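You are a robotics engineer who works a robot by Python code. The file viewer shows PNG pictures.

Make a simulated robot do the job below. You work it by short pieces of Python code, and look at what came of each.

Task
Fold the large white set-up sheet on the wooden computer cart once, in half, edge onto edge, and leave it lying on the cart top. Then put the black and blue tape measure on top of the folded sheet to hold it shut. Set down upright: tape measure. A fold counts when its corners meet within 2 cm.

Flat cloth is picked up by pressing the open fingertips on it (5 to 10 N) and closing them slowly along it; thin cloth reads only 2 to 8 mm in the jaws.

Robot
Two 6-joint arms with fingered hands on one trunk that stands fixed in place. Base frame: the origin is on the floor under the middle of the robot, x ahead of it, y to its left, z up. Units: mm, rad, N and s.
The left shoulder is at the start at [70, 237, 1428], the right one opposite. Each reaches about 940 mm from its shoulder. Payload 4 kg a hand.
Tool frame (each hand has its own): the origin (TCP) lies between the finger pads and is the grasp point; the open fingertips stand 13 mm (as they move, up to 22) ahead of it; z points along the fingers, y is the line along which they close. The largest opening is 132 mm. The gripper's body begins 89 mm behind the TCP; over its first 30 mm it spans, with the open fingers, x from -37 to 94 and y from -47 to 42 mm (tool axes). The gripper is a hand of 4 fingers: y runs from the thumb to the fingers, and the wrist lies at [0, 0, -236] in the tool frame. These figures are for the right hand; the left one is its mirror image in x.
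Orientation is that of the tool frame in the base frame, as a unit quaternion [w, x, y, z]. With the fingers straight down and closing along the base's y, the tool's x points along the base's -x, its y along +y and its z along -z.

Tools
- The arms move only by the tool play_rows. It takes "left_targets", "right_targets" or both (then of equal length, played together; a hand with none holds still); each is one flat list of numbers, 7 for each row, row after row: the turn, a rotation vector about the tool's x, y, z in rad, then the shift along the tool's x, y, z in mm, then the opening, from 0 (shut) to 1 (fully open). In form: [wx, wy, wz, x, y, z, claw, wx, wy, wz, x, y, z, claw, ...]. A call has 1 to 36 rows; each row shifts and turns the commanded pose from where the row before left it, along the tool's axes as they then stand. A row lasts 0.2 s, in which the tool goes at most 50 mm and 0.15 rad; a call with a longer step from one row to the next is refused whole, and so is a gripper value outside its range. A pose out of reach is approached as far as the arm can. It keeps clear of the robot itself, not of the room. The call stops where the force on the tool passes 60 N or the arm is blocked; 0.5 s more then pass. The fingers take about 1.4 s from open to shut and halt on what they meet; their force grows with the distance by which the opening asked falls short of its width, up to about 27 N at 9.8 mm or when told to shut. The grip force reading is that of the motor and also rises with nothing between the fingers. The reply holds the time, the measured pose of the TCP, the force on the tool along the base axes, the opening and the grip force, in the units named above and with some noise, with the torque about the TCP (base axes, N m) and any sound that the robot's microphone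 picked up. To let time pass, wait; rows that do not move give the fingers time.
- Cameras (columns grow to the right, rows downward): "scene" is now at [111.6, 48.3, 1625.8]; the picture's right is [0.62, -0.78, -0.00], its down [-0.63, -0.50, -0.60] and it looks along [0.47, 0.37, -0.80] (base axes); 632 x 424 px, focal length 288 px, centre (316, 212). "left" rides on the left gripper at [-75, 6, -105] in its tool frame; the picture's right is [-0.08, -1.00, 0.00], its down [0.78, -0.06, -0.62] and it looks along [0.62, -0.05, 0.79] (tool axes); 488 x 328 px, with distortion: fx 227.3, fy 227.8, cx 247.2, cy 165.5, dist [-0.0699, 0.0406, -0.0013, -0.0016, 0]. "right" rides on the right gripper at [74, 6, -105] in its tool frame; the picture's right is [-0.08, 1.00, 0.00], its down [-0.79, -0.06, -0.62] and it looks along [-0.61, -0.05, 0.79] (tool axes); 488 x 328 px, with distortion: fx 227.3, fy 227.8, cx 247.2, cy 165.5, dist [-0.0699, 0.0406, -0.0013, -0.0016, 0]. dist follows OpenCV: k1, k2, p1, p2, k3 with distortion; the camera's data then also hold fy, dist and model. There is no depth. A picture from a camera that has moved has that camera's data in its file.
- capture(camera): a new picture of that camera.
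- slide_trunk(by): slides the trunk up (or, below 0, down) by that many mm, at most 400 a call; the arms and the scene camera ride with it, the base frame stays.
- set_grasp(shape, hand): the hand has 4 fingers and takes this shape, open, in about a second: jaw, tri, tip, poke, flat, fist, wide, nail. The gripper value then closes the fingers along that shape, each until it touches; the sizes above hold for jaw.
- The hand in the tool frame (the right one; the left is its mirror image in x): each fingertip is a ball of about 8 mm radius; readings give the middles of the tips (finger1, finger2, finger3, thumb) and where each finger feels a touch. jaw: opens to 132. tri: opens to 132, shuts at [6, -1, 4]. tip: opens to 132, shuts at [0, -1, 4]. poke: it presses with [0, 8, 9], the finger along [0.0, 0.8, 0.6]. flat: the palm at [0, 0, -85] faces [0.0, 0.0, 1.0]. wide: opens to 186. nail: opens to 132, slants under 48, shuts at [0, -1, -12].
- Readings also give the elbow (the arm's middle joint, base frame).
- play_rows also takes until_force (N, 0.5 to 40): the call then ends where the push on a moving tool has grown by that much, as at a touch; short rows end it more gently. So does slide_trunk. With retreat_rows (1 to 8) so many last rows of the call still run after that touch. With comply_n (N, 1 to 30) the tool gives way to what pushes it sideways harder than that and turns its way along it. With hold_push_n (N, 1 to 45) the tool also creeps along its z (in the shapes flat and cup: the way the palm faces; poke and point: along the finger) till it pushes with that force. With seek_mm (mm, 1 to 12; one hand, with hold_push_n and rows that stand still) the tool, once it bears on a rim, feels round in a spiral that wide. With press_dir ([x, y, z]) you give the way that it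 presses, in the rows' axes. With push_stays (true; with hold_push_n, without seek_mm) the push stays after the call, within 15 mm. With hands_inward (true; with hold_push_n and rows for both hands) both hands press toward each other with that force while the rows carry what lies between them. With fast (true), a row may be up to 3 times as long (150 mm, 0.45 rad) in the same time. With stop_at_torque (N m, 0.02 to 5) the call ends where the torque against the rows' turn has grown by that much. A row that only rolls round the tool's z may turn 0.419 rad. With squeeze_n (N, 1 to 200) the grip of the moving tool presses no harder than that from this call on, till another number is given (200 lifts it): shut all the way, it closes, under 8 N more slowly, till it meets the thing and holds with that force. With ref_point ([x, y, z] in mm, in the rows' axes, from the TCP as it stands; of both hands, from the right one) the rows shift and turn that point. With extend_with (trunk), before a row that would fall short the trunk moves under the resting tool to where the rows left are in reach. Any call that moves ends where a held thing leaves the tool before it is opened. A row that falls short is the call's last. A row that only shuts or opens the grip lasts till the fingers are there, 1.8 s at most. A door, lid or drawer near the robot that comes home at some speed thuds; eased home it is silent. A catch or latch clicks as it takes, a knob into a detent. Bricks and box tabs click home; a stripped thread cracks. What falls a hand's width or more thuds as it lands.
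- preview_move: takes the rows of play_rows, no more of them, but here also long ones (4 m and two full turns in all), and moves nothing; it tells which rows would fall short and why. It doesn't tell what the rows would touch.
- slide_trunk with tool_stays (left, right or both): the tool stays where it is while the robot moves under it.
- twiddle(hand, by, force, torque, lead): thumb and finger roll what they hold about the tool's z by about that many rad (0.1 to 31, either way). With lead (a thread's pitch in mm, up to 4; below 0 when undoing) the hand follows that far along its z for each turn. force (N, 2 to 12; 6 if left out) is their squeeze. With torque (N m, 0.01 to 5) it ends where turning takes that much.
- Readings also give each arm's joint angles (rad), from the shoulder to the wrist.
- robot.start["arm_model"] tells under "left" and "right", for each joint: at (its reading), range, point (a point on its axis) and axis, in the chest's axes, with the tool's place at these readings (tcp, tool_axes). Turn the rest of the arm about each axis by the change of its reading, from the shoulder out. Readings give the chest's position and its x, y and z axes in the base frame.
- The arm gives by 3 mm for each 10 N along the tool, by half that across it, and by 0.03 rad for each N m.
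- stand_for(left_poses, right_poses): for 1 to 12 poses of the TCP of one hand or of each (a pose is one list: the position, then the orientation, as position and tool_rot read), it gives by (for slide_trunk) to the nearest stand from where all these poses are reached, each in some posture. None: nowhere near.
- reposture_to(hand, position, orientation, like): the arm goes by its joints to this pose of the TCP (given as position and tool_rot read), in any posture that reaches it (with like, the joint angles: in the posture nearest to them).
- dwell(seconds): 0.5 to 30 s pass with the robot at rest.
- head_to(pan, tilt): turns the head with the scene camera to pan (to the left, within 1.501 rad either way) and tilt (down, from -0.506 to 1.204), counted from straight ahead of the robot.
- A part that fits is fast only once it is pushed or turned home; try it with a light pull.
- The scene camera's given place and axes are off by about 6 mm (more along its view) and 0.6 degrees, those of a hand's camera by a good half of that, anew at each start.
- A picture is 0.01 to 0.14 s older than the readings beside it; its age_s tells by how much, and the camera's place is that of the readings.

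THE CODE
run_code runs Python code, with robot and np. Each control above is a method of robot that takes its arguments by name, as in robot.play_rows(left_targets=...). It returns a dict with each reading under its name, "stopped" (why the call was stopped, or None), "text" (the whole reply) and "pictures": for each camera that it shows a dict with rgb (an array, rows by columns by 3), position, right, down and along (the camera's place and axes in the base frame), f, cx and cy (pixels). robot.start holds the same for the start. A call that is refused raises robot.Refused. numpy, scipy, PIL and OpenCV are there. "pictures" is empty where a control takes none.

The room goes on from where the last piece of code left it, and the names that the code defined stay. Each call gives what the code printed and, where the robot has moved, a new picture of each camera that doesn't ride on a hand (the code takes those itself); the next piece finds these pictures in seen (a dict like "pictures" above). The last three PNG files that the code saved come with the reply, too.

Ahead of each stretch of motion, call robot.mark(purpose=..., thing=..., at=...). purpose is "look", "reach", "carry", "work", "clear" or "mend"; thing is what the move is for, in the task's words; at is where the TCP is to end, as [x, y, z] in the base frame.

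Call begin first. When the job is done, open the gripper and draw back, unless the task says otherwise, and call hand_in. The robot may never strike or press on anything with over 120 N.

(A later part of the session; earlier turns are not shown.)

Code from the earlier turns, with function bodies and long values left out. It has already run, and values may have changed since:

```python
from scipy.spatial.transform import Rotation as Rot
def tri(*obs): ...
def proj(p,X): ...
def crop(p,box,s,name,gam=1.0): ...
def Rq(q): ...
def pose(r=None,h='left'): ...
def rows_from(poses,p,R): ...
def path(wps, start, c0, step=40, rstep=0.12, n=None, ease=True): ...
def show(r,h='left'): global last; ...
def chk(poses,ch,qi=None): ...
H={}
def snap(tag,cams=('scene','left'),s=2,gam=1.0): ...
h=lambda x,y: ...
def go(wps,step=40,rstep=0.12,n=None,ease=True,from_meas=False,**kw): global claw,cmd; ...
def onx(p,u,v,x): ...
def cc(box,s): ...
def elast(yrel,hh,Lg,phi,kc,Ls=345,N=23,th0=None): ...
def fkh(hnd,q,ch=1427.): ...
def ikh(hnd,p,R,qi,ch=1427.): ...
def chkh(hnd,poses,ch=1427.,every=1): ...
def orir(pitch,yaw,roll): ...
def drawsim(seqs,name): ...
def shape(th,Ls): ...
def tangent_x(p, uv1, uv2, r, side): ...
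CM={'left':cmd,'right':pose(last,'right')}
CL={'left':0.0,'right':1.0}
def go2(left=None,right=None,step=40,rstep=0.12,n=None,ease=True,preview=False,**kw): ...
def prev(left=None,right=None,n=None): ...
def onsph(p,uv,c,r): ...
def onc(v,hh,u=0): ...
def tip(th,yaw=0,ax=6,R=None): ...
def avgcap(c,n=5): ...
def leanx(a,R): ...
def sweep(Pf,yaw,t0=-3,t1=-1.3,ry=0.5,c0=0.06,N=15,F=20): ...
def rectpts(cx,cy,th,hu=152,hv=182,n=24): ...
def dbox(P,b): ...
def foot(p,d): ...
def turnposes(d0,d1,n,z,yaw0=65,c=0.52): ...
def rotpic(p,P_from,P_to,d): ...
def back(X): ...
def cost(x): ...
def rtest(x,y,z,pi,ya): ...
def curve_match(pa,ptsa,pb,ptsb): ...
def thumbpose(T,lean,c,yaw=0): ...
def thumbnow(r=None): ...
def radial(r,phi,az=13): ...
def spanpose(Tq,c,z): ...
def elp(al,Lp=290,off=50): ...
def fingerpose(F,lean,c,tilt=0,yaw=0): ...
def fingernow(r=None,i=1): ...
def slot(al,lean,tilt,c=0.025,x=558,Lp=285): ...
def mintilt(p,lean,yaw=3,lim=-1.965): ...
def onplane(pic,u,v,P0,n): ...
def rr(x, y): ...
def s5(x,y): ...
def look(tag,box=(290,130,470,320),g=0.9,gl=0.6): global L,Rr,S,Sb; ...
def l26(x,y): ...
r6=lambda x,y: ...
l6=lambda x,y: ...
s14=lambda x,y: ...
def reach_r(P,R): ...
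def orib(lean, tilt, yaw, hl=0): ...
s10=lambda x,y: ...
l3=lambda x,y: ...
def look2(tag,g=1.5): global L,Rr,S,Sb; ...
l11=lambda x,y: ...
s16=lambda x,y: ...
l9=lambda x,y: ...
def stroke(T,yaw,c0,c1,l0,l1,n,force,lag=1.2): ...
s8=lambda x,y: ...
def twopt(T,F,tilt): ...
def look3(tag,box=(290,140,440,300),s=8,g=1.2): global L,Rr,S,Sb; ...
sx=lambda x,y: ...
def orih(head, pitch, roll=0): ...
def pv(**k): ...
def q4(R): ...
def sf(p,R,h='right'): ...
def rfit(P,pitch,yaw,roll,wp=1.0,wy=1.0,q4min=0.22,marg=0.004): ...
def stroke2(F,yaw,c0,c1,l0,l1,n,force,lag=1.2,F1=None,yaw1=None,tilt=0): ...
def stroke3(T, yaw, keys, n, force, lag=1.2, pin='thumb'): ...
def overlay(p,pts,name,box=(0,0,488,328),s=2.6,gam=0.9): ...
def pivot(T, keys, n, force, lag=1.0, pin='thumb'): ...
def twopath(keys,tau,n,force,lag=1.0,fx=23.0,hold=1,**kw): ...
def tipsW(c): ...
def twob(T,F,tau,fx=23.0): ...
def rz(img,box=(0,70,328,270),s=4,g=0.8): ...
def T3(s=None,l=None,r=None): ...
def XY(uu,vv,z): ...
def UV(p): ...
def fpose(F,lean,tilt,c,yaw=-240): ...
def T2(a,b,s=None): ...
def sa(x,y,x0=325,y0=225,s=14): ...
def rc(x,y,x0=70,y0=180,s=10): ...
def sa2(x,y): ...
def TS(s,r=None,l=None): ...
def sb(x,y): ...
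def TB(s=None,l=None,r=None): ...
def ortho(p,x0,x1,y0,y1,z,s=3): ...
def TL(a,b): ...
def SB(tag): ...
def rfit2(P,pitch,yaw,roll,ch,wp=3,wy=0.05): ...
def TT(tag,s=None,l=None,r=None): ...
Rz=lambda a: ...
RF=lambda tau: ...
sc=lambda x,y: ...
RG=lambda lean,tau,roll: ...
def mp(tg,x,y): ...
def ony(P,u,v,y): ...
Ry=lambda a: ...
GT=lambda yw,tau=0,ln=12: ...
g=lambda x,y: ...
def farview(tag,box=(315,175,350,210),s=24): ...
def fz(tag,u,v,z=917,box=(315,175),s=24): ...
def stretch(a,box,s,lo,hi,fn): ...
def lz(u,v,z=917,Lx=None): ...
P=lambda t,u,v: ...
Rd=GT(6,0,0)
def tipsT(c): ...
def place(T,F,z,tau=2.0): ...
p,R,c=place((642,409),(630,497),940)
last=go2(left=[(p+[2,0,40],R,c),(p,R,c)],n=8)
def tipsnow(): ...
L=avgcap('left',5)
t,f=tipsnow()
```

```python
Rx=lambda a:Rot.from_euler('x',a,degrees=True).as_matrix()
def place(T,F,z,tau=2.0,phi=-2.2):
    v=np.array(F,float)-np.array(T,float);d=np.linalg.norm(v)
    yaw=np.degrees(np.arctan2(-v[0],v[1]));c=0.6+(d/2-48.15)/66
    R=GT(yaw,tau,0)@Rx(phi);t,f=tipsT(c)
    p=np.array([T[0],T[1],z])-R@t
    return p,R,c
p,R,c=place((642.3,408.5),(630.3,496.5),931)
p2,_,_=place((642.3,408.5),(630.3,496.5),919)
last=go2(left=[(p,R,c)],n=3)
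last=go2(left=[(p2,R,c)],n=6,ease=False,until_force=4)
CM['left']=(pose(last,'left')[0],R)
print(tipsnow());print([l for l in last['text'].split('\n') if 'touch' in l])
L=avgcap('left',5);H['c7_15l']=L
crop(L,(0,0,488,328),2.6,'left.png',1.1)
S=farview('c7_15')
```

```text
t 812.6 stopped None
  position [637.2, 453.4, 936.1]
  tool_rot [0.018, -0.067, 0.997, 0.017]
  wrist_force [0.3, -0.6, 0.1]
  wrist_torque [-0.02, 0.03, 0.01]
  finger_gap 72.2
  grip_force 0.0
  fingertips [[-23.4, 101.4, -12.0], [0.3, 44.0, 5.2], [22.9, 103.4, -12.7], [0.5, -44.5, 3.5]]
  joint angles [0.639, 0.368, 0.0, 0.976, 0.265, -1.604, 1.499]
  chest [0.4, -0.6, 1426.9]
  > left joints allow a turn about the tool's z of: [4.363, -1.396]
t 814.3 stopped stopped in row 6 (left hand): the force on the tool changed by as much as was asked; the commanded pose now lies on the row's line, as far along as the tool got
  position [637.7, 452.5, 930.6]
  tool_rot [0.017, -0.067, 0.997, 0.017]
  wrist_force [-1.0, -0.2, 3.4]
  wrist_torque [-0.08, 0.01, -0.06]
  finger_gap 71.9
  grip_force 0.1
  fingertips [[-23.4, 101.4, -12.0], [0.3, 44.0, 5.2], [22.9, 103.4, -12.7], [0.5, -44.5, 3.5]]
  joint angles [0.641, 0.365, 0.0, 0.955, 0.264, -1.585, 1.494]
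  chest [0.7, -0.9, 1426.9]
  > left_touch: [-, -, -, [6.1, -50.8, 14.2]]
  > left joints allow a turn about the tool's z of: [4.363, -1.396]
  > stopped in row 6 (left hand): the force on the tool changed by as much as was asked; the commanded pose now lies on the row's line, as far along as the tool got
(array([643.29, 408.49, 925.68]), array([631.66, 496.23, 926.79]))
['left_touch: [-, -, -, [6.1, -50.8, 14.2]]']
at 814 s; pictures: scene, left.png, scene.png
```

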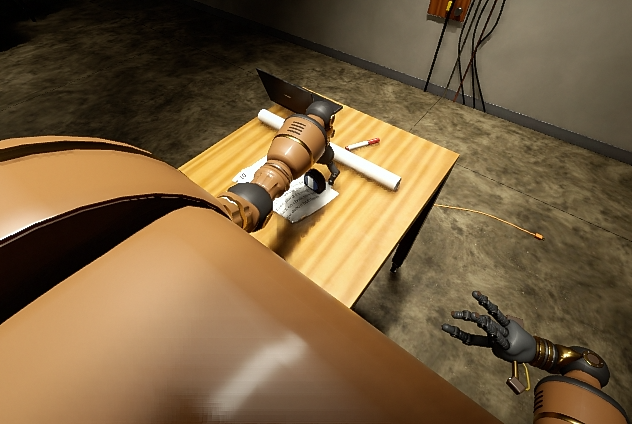

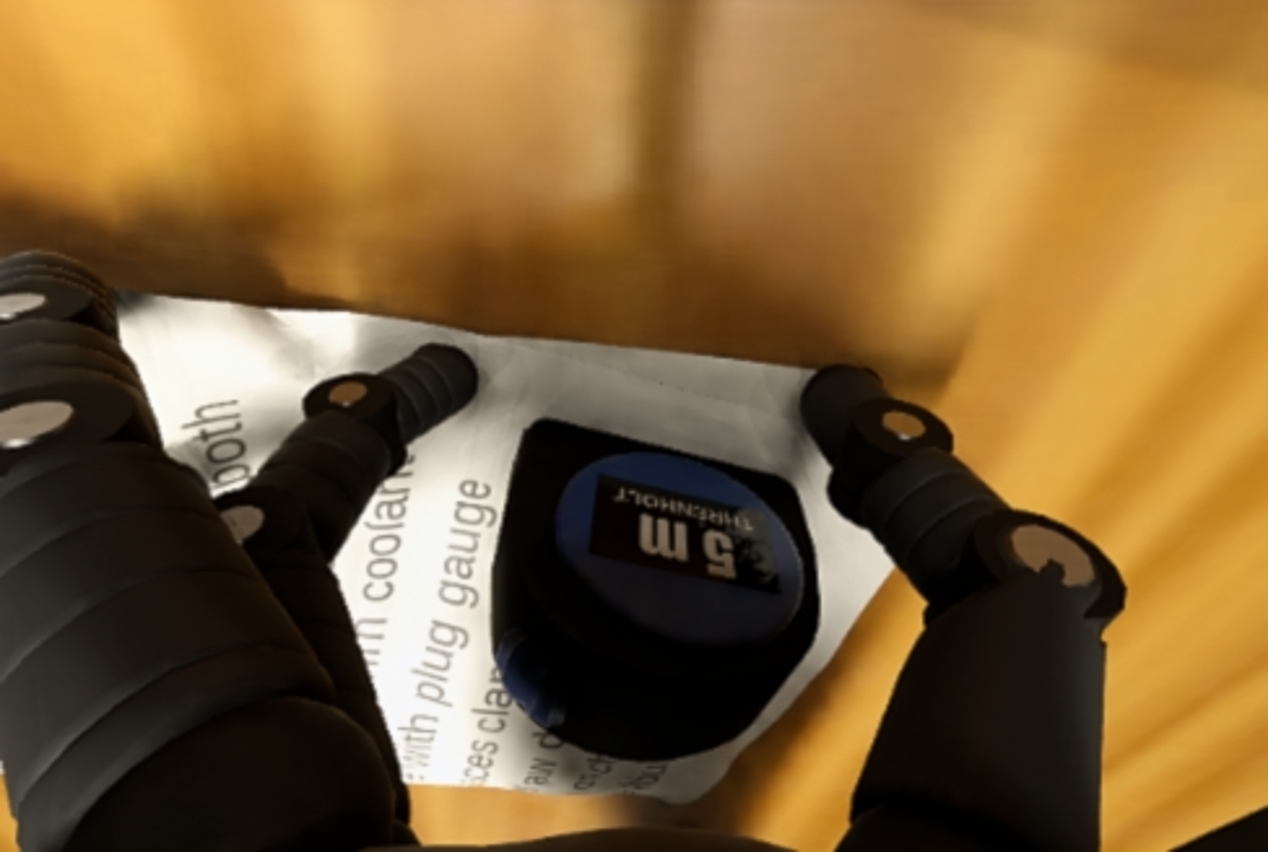

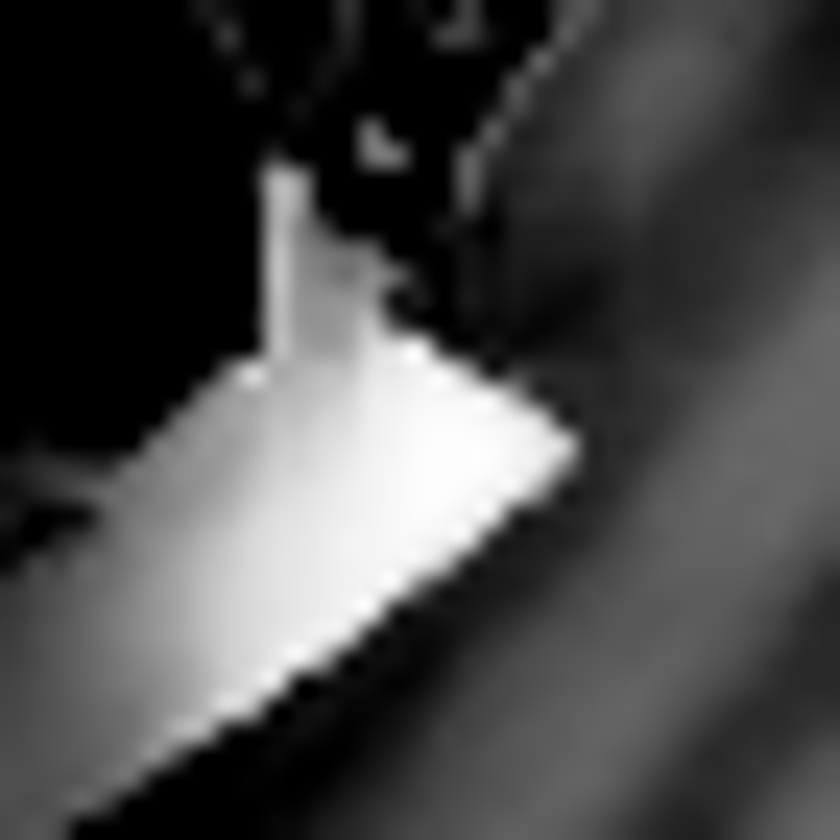

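```python
T0=(644.0,417.5);F0=(630.5,497)
pa,Ra,ca=place((643.0,408.5),(631,496.3),931,phi=-2.0)
pb,Rb,cb=place(T0,F0,930.5,phi=-0.8)
pc,_,_=place(T0,F0,920,phi=-0.8)
last=go2(left=[(pa,Ra,CL['left'])],n=1)
last=go2(left=[(pb,Rb,cb)],n=2,ease=False)
last=go2(left=[(pc,Rb,cb)],n=6,ease=False,until_force=6)
CM['left']=(pose(last,'left')[0],Rb)
print(tipsnow())
L=avgcap('left',5);H['c7_16l']=L
crop(L,(0,0,488,328),2.6,'left.png',1.1)
S=farview('c7_16')
```

```text
t 815.6 stopped None
  position [636.8, 450.4, 936.5]
  tool_rot [0.018, -0.067, 0.997, 0.017]
  wrist_force [-0.4, -0.7, 1.2]
  wrist_torque [0.02, 0.0, 0.04]
  finger_gap 72.0
  grip_force 0.1
  fingertips [[-23.4, 101.4, -12.0], [0.3, 44.0, 5.2], [22.9, 103.4, -12.7], [0.5, -44.5, 3.5]]
  joint angles [0.635, 0.365, 0.0, 0.979, 0.264, -1.602, 1.503]
  chest [0.4, -0.8, 1426.9]
  > left joints allow a turn about the tool's z of: [4.363, -1.396]
t 816.5 stopped None
  position [636.6, 456.3, 933.5]
  tool_rot [0.015, -0.084, 0.996, 0.006]
  wrist_force [-0.7, 0.7, -0.4]
  wrist_torque [0.04, -0.02, 0.0]
  finger_gap 60.6
  grip_force 0.1
  fingertips [[-23.1, 103.3, -12.3], [0.3, 38.5, 4.7], [23.3, 100.6, -11.0], [0.1, -40.2, 3.6]]
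  joint angles [0.649, 0.379, 0.0, 0.946, 0.293, -1.595, 1.52]
  chest [0.8, -0.8, 1426.9]
  > left joints allow a turn about the tool's z of: [4.538, -1.396]
t 818.3 stopped stopped in row 6 (left hand): the force on the tool changed by as much as was asked; the commanded pose now lies on the row's line, as far along as the tool got
  position [636.4, 454.7, 929.4]
  tool_rot [0.019, -0.083, 0.996, 0.006]
  wrist_force [0.5, 0.8, 2.3]
  wrist_torque [0.09, -0.02, -0.02]
  finger_gap 63.5
  grip_force 0.1
  fingertips [[-23.1, 103.3, -12.3], [-0.1, 39.8, 5.9], [23.3, 100.6, -11.0], [-0.6, -40.8, 3.2]]
  joint angles [0.648, 0.375, 0.0, 0.935, 0.29, -1.578, 1.517]
  chest [-1.2, 0.6, 1427.6]
  > left joints allow a turn about the tool's z of: [4.538, -1.396]
  > stopped in row 6 (left hand): the force on the tool changed by as much as was asked; the commanded pose now lies on the row's line, as far along as the tool got
(array([643.87, 414.61, 925.87]), array([630.12, 494.05, 923.86]))
at 818 s; pictures: scene, left.png, scene.png
```

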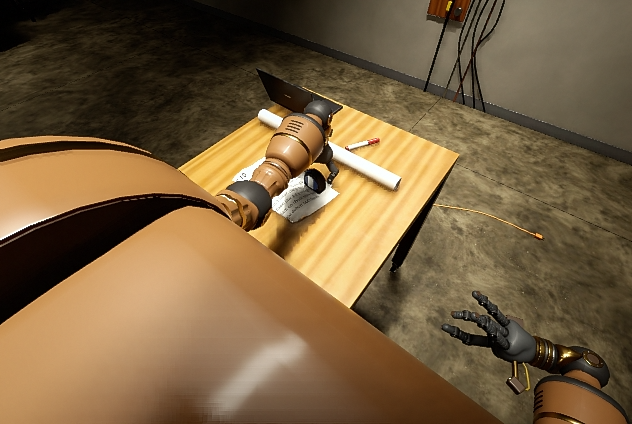

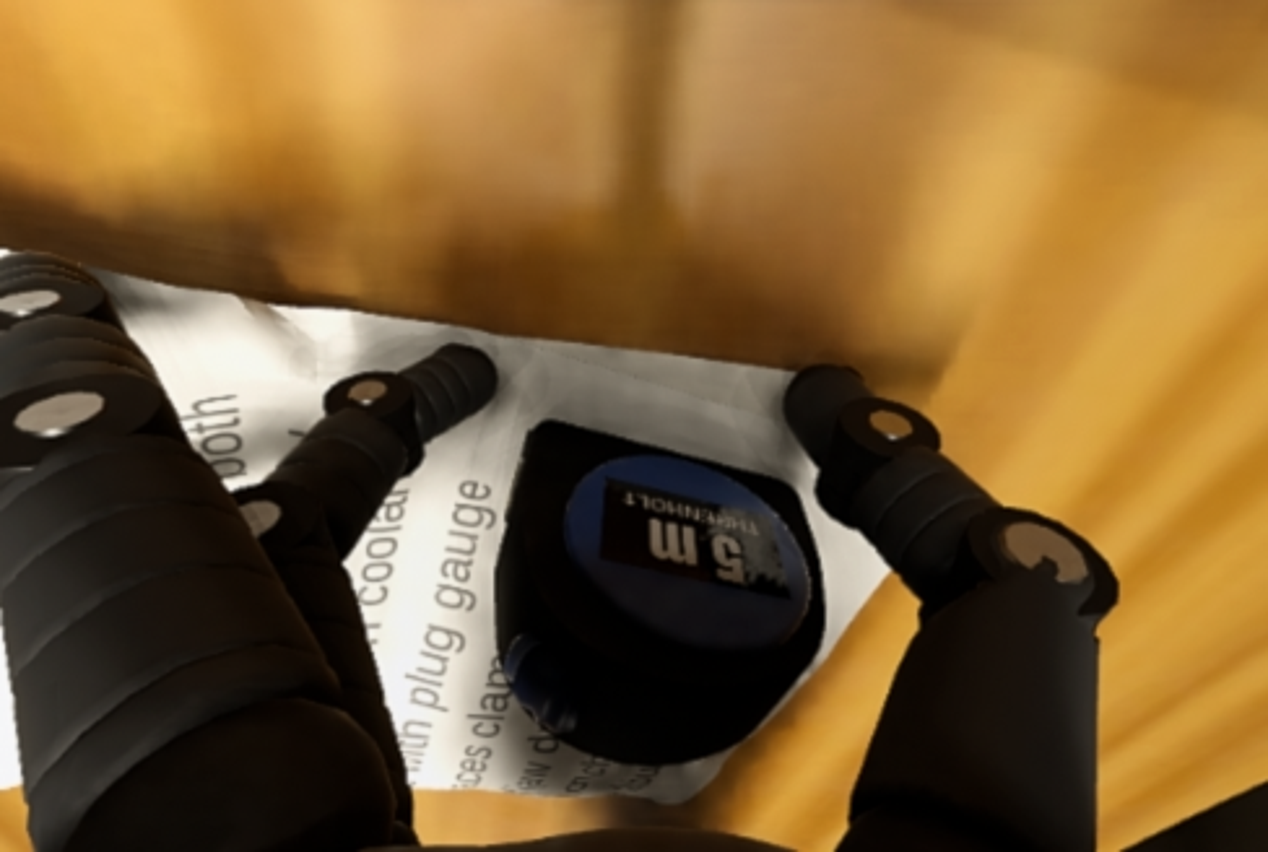

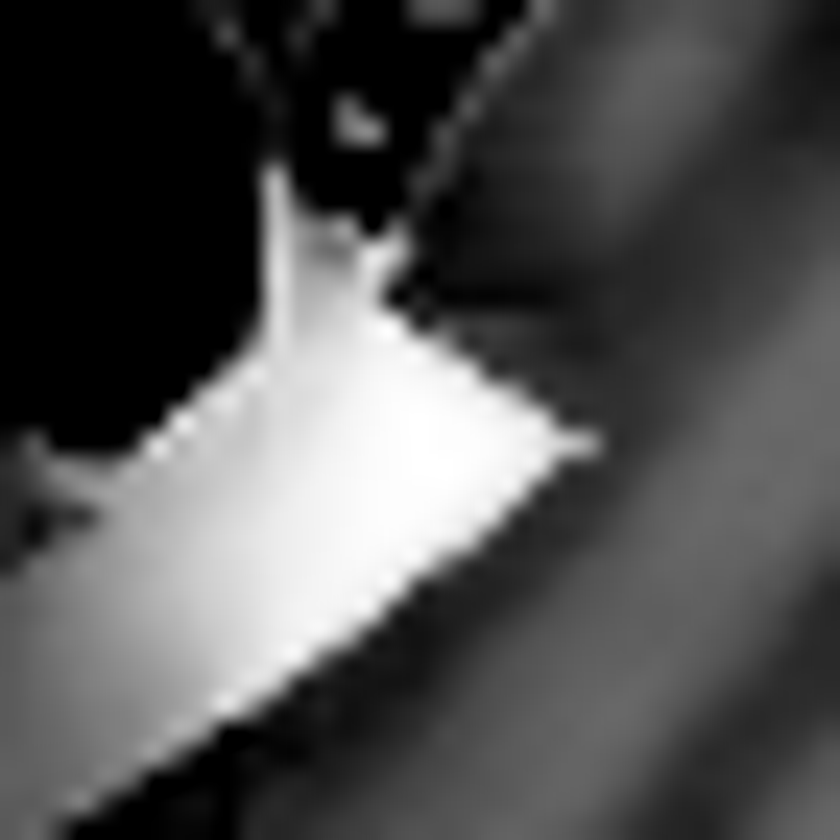

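```python
robot.mark(purpose='work',thing='set-up sheet (slide the top layer till the corners meet)',at=[640,472,929])
c=CL['left']
rows=[np.radians(-0.7),0,0,0,0,0,c]+[0,0,0,0,0,0,c]*5
last=robot.play_rows(left_targets=rows,hold_push_n=9,push_stays=True);show(last,'left')
print([l for l in last['text'].split('\n') if 'mean' in l or 'touch' in l]);print(tipsnow())
CM['left']=pose(last,'left')
```

```text
t 820.0 stopped None
  position [636.5, 454.9, 929.1]
  tool_rot [0.017, -0.083, 0.996, 0.008]
  wrist_force [-0.5, 0.1, 10.8]
  wrist_torque [-0.34, -0.01, -0.03]
  finger_gap 63.5
  grip_force 0.0
  fingertips [[-23.1, 103.3, -12.3], [-1.1, 40.5, 4.8], [23.3, 100.6, -11.0], [-0.4, -40.9, 4.4]]
  joint angles [0.653, 0.375, 0.0, 0.923, 0.288, -1.573, 1.515]
  chest [-1.8, -0.4, 1427.8]
  > left_touch: [-, -, -, [5.4, -46.1, 14.0]]
  > left joints allow a turn about the tool's z of: [4.538, -1.396]
['left_mean force: [-0.13, 0.06, 8.6]', 'left_touch: [-, -, -, [5.4, -46.1, 14.0]]', 'right_mean force: [-0.05, 0.0, 0.07]']
(array([643.82, 414.72, 924.18]), array([631.03, 495.11, 924.87]))
at 820 s; pictures: scene
```

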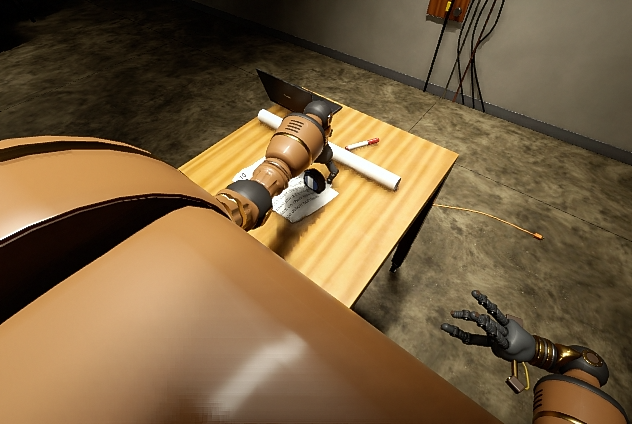

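```python
rows=[np.radians(0.55),0,0,0,0,0,c]*2+[0,0,0,0,0,0,c]*4
last=robot.play_rows(left_targets=rows,hold_push_n=9,push_stays=True);show(last,'left')
print([l for l in last['text'].split('\n') if 'left_mean' in l]);print(tipsnow())
CM['left']=pose(last,'left')
```

```text
t 821.7 stopped None
  position [635.9, 455.5, 928.9]
  tool_rot [0.022, -0.083, 0.996, 0.004]
  wrist_force [2.4, -0.2, 8.8]
  wrist_torque [0.1, 0.02, -0.03]
  finger_gap 63.8
  grip_force 0.1
  fingertips [[-23.1, 103.3, -12.3], [0.2, 39.0, 4.3], [22.9, 101.3, -9.2], [0.6, -41.3, 4.0]]
  joint angles [0.651, 0.377, 0.0, 0.925, 0.297, -1.567, 1.513]
  chest [-1.9, -0.5, 1427.7]
  > left_touch: [-, -, -, [5.9, -46.9, 13.8]]
  > left joints allow a turn about the tool's z of: [4.363, -1.396]
['left_mean force: [-1.12, 0.09, 8.81]']
(array([642.32, 414.72, 924.7 ]), array([629.43, 493.98, 924.76]))
at 822 s; pictures: scene
```

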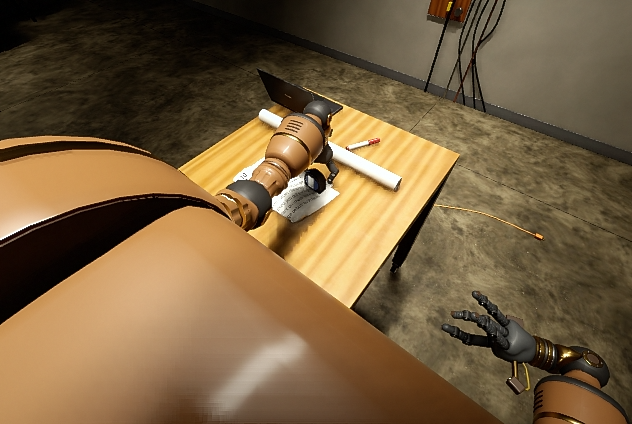

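```python
def spread(dF,n=4,push=9):
    global last
    p0,R0=pose(last,'left');c0=CL['left']
    h0=48.15+66*(c0-0.6)
    T=p0+R0@np.array([0,-h0,4]);F=p0+R0@np.array([0,h0,4])
    v0=(F-T)[:2];rows=[];pp,RR=p0,R0
    for i in range(1,n+1):
        v=v0+np.array(dF)*i/n;h=np.linalg.norm(v)/2*(h0/(np.linalg.norm(v0)/2))
        dy=np.arctan2(v[1],v[0])-np.arctan2(v0[1],v0[0])
        R=Rot.from_rotvec([0,0,dy]).as_matrix()@R0
        p=T-R@np.array([0,-h,4]);cc=0.6+(h-48.15)/66
        w=Rot.from_matrix(RR.T@R).as_rotvec();s=RR.T@(p-pp)
        rows+=list(w)+list(s)+[cc];pp,RR=p,R
    rows+=[0,0,0,0,0,0,cc]*3
    last=robot.play_rows(left_targets=[float(x) for x in rows],hold_push_n=push,push_stays=True);show(last,'left')
    CL['left']=cc;CM['left']=pose(last,'left')
    print([l for l in last['text'].split('\n') if 'left_mean' in l]);print(tipsnow())
spread((2.5,17))
L=avgcap('left',5);H['c7_17l']=L
crop(L,(0,0,488,328),2.6,'left.png',1.1)
S=farview('c7_17')
```

```text
t 823.7 stopped None
  position [638.5, 463.1, 928.6]
  tool_rot [0.021, -0.057, 0.998, 0.0]
  wrist_force [0.3, 0.2, 9.2]
  wrist_torque [-0.02, 0.05, -0.02]
  finger_gap 53.4
  grip_force 9.3
  fingertips [[-22.2, 96.9, -8.3], [0.1, 32.4, 4.3], [23.0, 97.0, -6.8], [0.5, -35.7, 3.7]]
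  joint angles [0.665, 0.389, 0.0, 0.894, 0.307, -1.553, 1.445]
  chest [-1.7, 0.1, 1427.8]
  > left_touch: [-, -, -, [5.4, -39.0, 13.4]]
  > left joints allow a turn about the tool's z of: [4.363, -1.571]
['left_mean force: [-0.23, -1.5, 8.85]']
(array([642.22, 427.58, 924.97]), array([634.89, 495.29, 924.22]))
at 825 s; pictures: scene, left.png, scene.png
```

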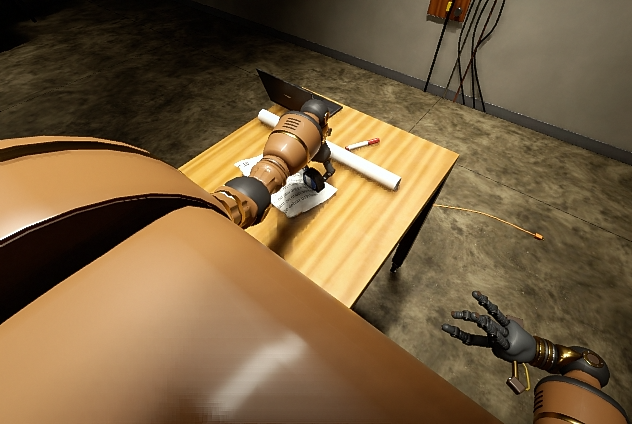

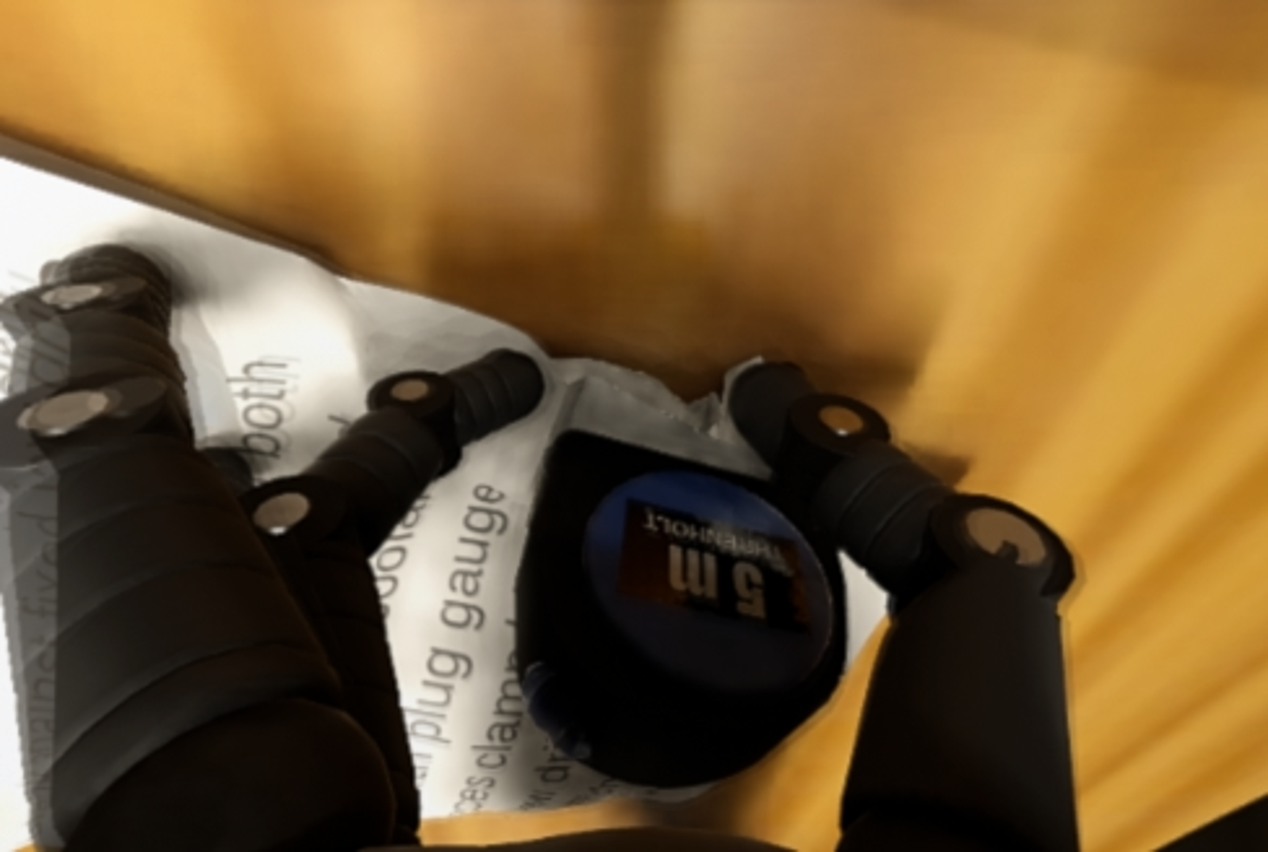

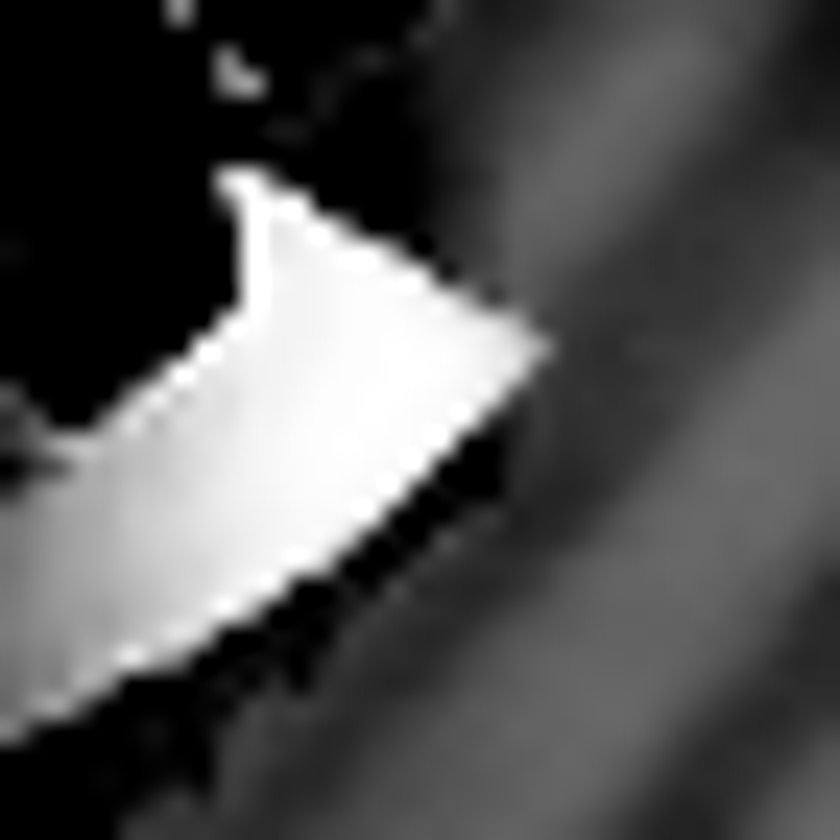

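```python
print(CL, c)
r=robot.capture(camera='left');print(r['text'][:900])
L=avgcap('left',3);H['c7_18l']=L
crop(L,(0,0,488,328),2.6,'left.png',1.0)
S=avgcap('scene',4);H['c7_18s']=S;crop(S,(225,130,355,240),9,'scene.png',1.6)
```

```text
{'left': np.float64(0.6063114563934723), 'right': np.float64(0.45)} 0.48134909344161875
taken
at 825 s; pictures: left.png, scene.png
```

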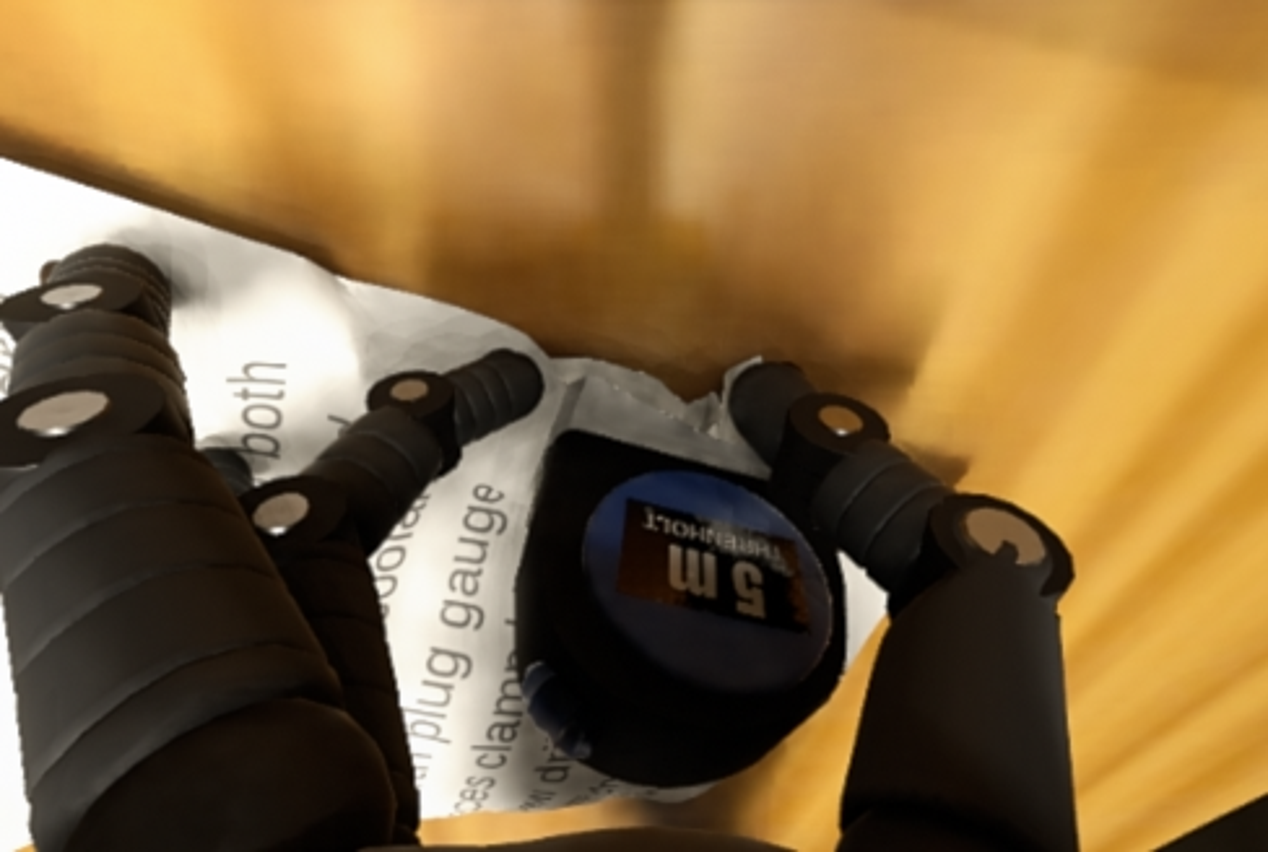

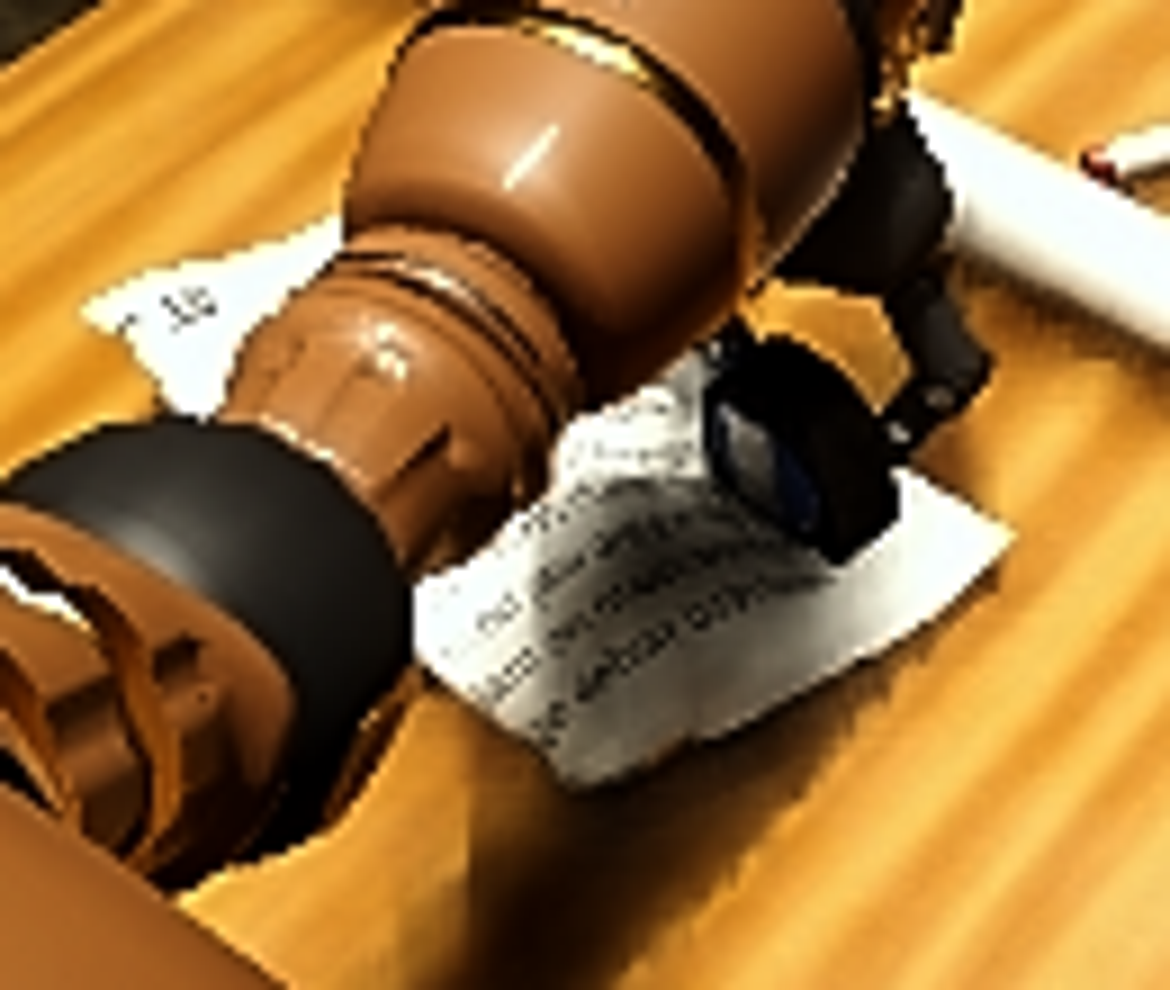

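```python
robot.mark(purpose='mend',thing='set-up sheet (rucked lower corner)',at=[638,463,930])
c=CL['left']
last=robot.play_rows(left_targets=[0,0,0,0,0,0,c]*7,hold_push_n=3,push_stays=True);show(last,'left')
print([l for l in last['text'].split('\n') if 'left_mean' in l]);print(tipsnow())
CM['left']=pose(last,'left')
L=avgcap('left',3);H['c7_19l']=L
crop(L,(0,0,488,328),2.6,'left.png',1.0)
S=farview('c7_19')
```

```text
t 826.2 stopped None
  position [638.5, 463.1, 928.8]
  tool_rot [0.019, -0.058, 0.998, -0.001]
  wrist_force [0.4, -1.1, 2.3]
  wrist_torque [0.05, 0.01, 0.03]
  finger_gap 43.0
  grip_force 0.2
  fingertips [[-22.8, 99.7, -10.3], [0.1, 30.6, 5.0], [23.2, 101.1, -10.3], [0.2, -28.3, 4.0]]
  joint angles [0.661, 0.391, 0.0, 0.901, 0.314, -1.562, 1.449]
  chest [0.6, -0.7, 1427.7]
  > left_touch: [-, -, -, [5.9, -32.3, 14.0]]
  > left joints allow a turn about the tool's z of: [4.363, -1.571]
['left_mean force: [0.22, -0.58, 4.42]']
(array([641.73, 434.97, 924.91]), array([635.05, 493.48, 923.67]))
at 826 s; pictures: scene, left.png, scene.png
```

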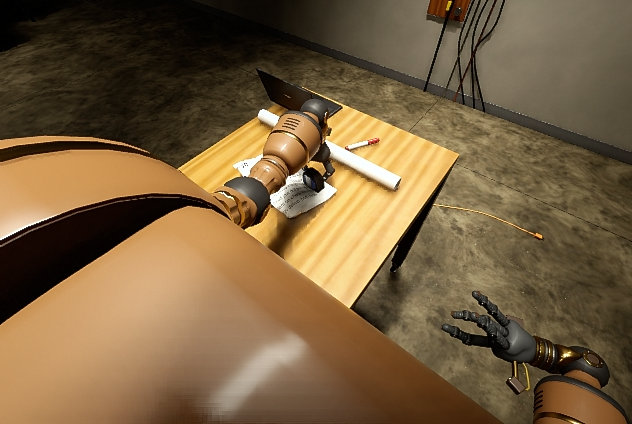

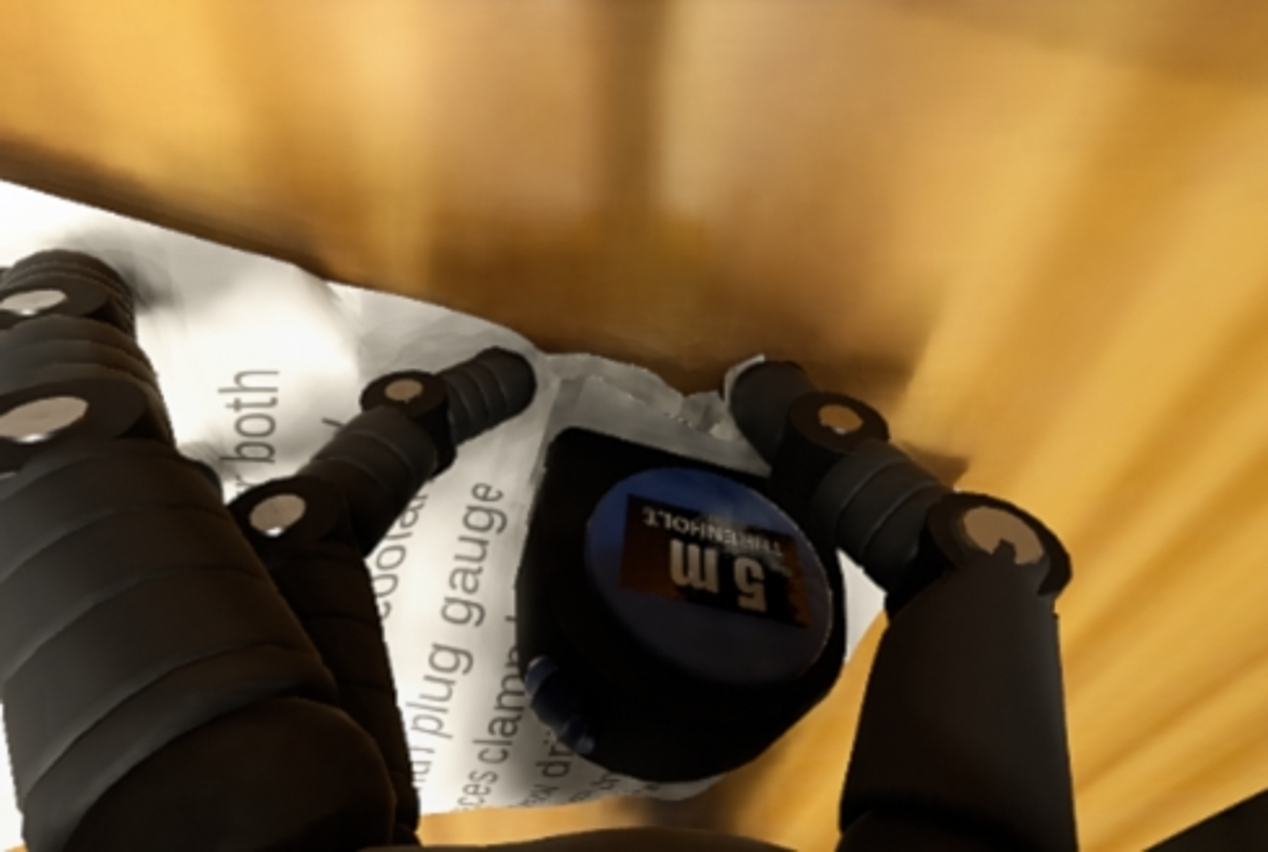

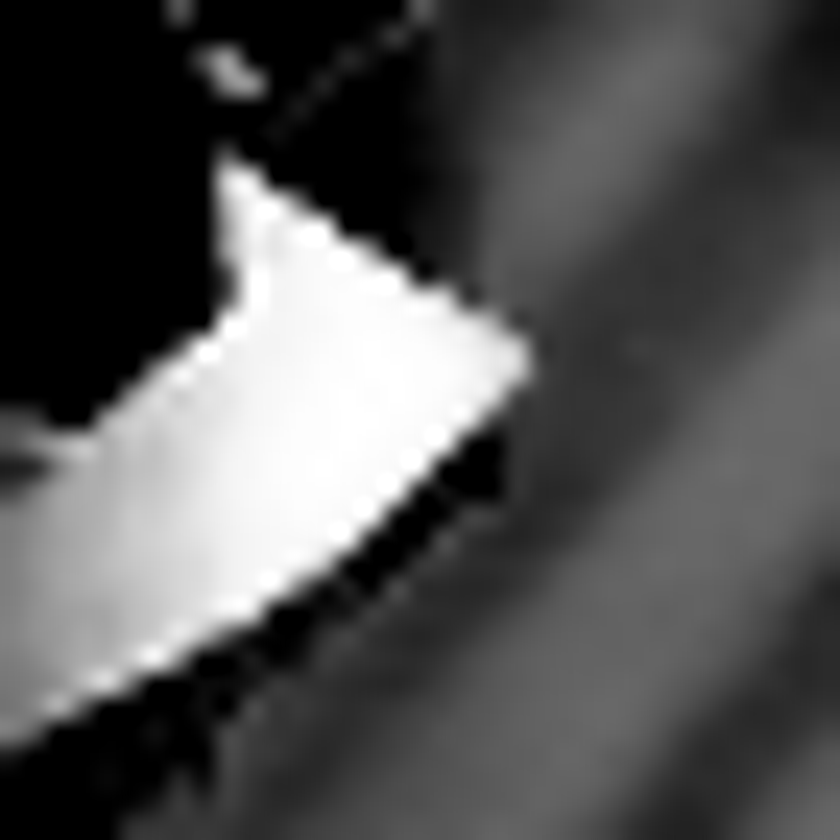

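```python
p0,R0=pose(last,'left');CM['left']=(p0,R0)
last=go2(left=[(p0+[1,0,10],R0,c),(p0+[5,0,62],R0,c)],n=6)
L=avgcap('left',5);H['c7_20l']=L
crop(L,(0,0,488,328),2.6,'left.png',1.2)
S=avgcap('scene',4);H['c7_20s']=S;crop(S,(225,130,355,240),9,'scene.png',1.6)
```

```text
t 828.0 stopped None
  position [642.4, 464.9, 989.0]
  tool_rot [0.02, -0.058, 0.998, -0.001]
  wrist_force [0.3, 0.9, -0.6]
  wrist_torque [0.0, -0.02, -0.01]
  finger_gap 78.1
  grip_force 0.0
  fingertips [[-22.6, 102.0, -11.7], [0.0, 47.9, 4.9], [23.1, 102.7, -10.8], [-0.6, -49.4, 3.6]]
  joint angles [0.691, 0.417, 0.0, 1.023, 0.332, -1.71, 1.471]
  chest [1.0, -0.2, 1427.7]
  > left joints allow a turn about the tool's z of: [4.363, -1.396]
at 828 s; pictures: scene, left.png, scene.png
```

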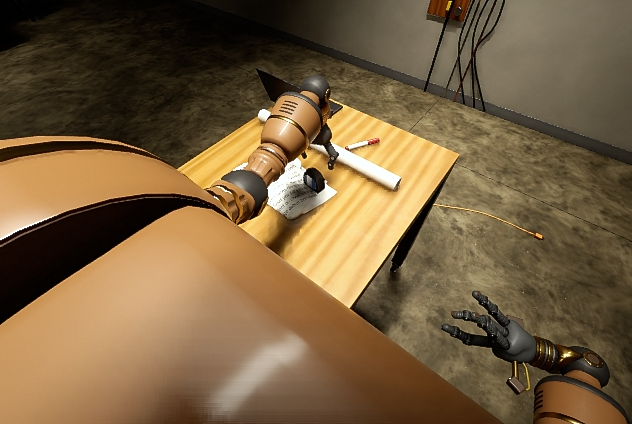

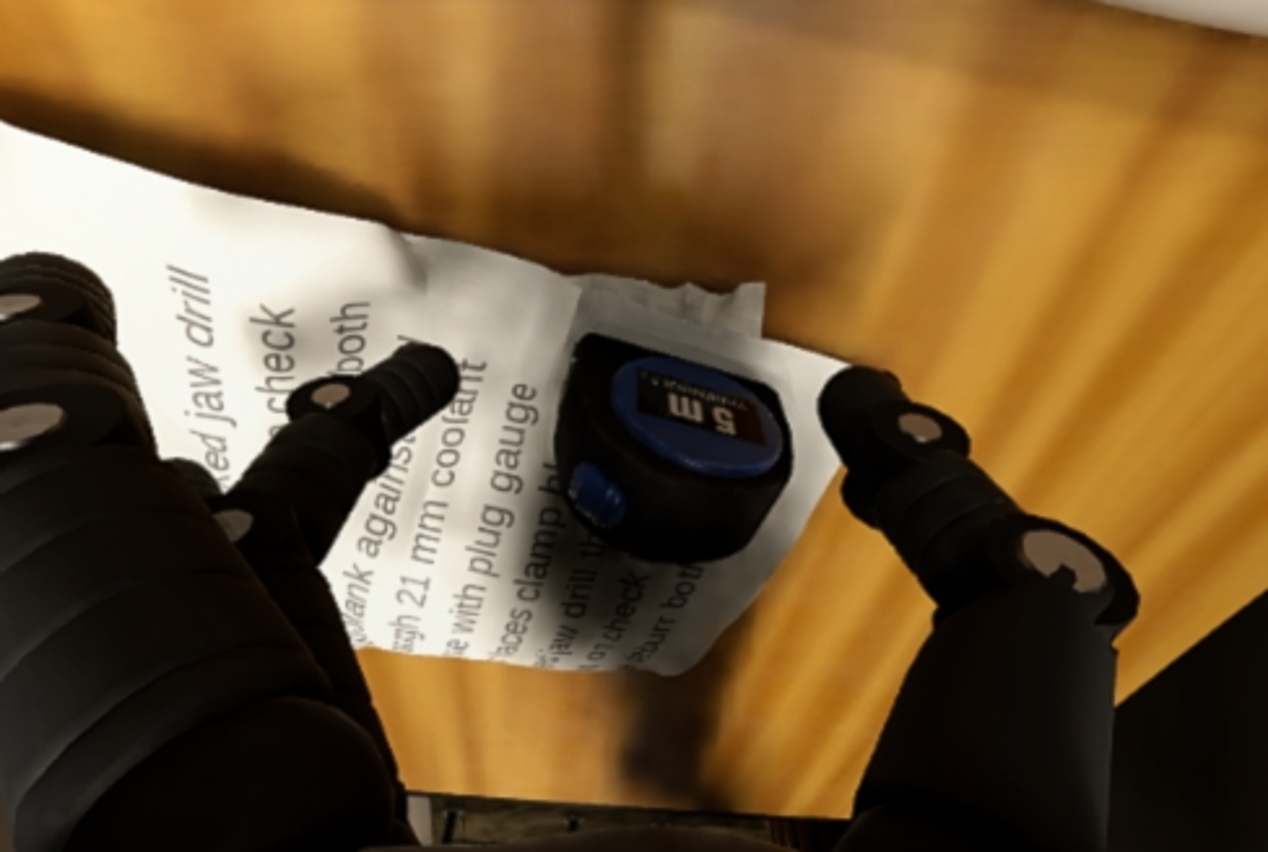

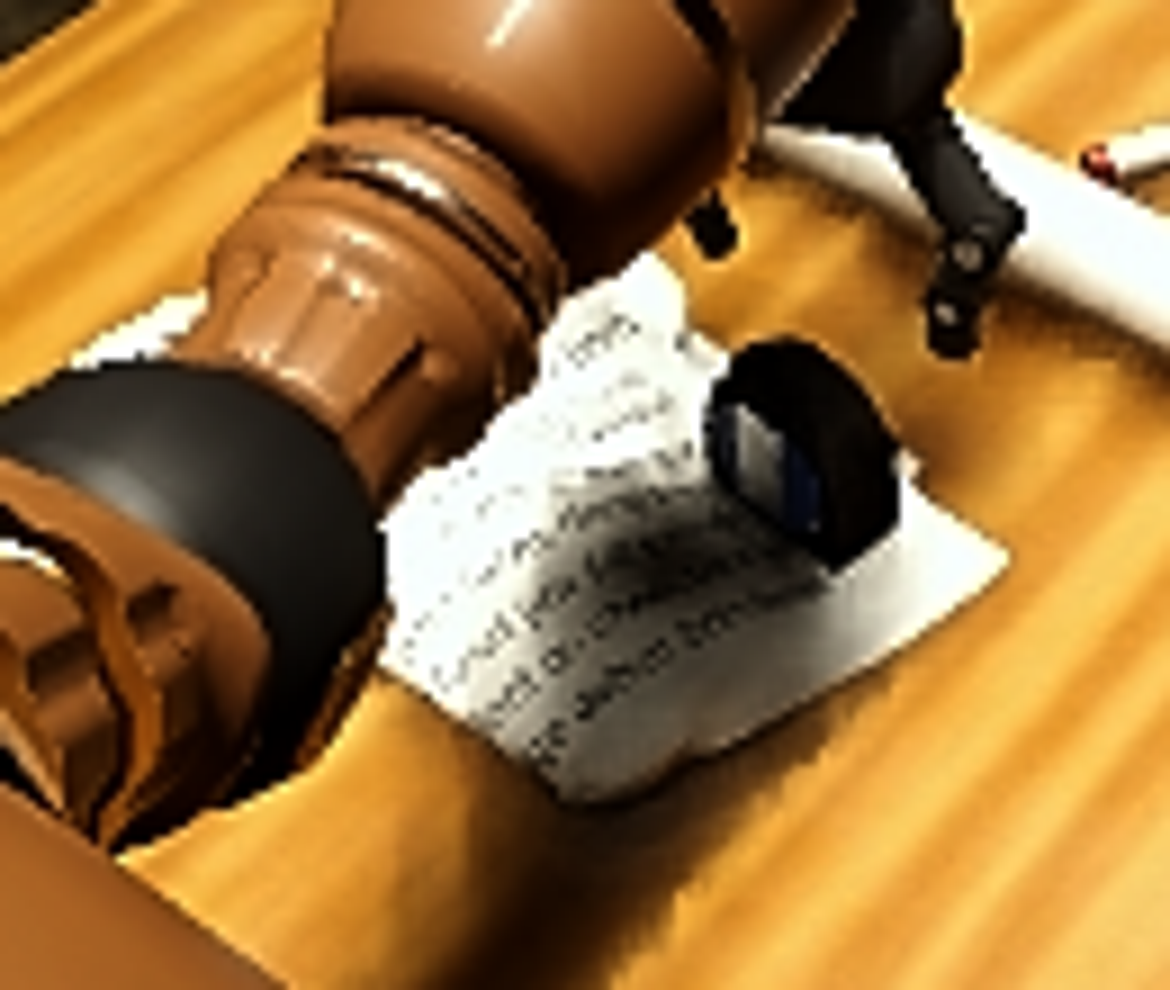

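```python
def quat(R):
    x,y,z,w=Rot.from_matrix(R).as_quat();return [float(w),float(x),float(y),float(z)]
def RH(pitch,yaw=0,roll=0):
    # right hand pointing +y (turned by yaw toward +x), pitched down; roll 0: tool y = up (thumb below)
    z=np.array([np.sin(np.radians(yaw))*np.cos(np.radians(pitch)),np.cos(np.radians(yaw))*np.cos(np.radians(pitch)),-np.sin(np.radians(pitch))])
    up=np.array([0,0,1.]);y=up-z*(up@z);y/=np.linalg.norm(y);x=np.cross(y,z)
    return np.c_[x,y,z]@Rot.from_euler('z',roll,degrees=True).as_matrix()
import time
t0=time.time()
for x in (450,560,650):
  for y in (170,200,230):
    out=[]
    for pitch in (10,25,40):
        r=robot.stand_for(right_poses=[[x,y,930]+quat(RH(pitch,0,90))])
        out.append(r.get('by', r['text'][:60]))
    print(x,y,out,round(time.time()-t0))
```

```text
450 170 [None, None, None] 1
450 200 [None, None, None] 1
450 230 [None, None, None] 2
560 170 [-700.0, -700.0, -700.0] 3
560 200 [-800.0, None, None] 4
560 230 [None, None, None] 4
650 170 [-500.0, -500.0, -500.0] 5
650 200 [-600.0, -600.0, None] 6
650 230 [None, None, None] 6
at 828 s; pictures: scene
```

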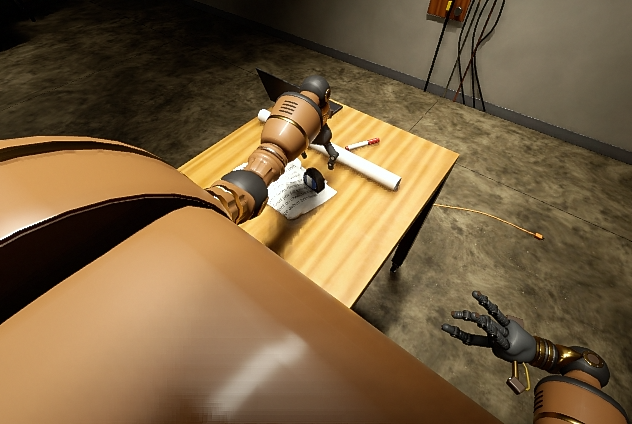

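```python
t0=time.time()
for x in (520,600,680):
  for y in (140,150,160):
    out=[]
    for pitch in (5,15,30):
      for roll in (90,):
        r=robot.stand_for(right_poses=[[x,y,930]+quat(RH(pitch,0,roll))])
        out.append(r.get('by', r['text'][:60]))
    print(x,y,out,round(time.time()-t0))
```

```text
520 140 [-800.0, -700.0, -700.0] 1
520 150 [-800.0, -700.0, -700.0] 1
520 160 [-800.0, -800.0, -800.0] 2
600 140 [-600.0, -600.0, -600.0] 3
600 150 [-600.0, -600.0, -600.0] 3
600 160 [-700.0, -600.0, -600.0] 4
680 140 [-400.0, -400.0, -300.0] 5
680 150 [-400.0, -400.0, -300.0] 6
680 160 [-400.0, -400.0, -400.0] 6
at 828 s; pictures: scene
```

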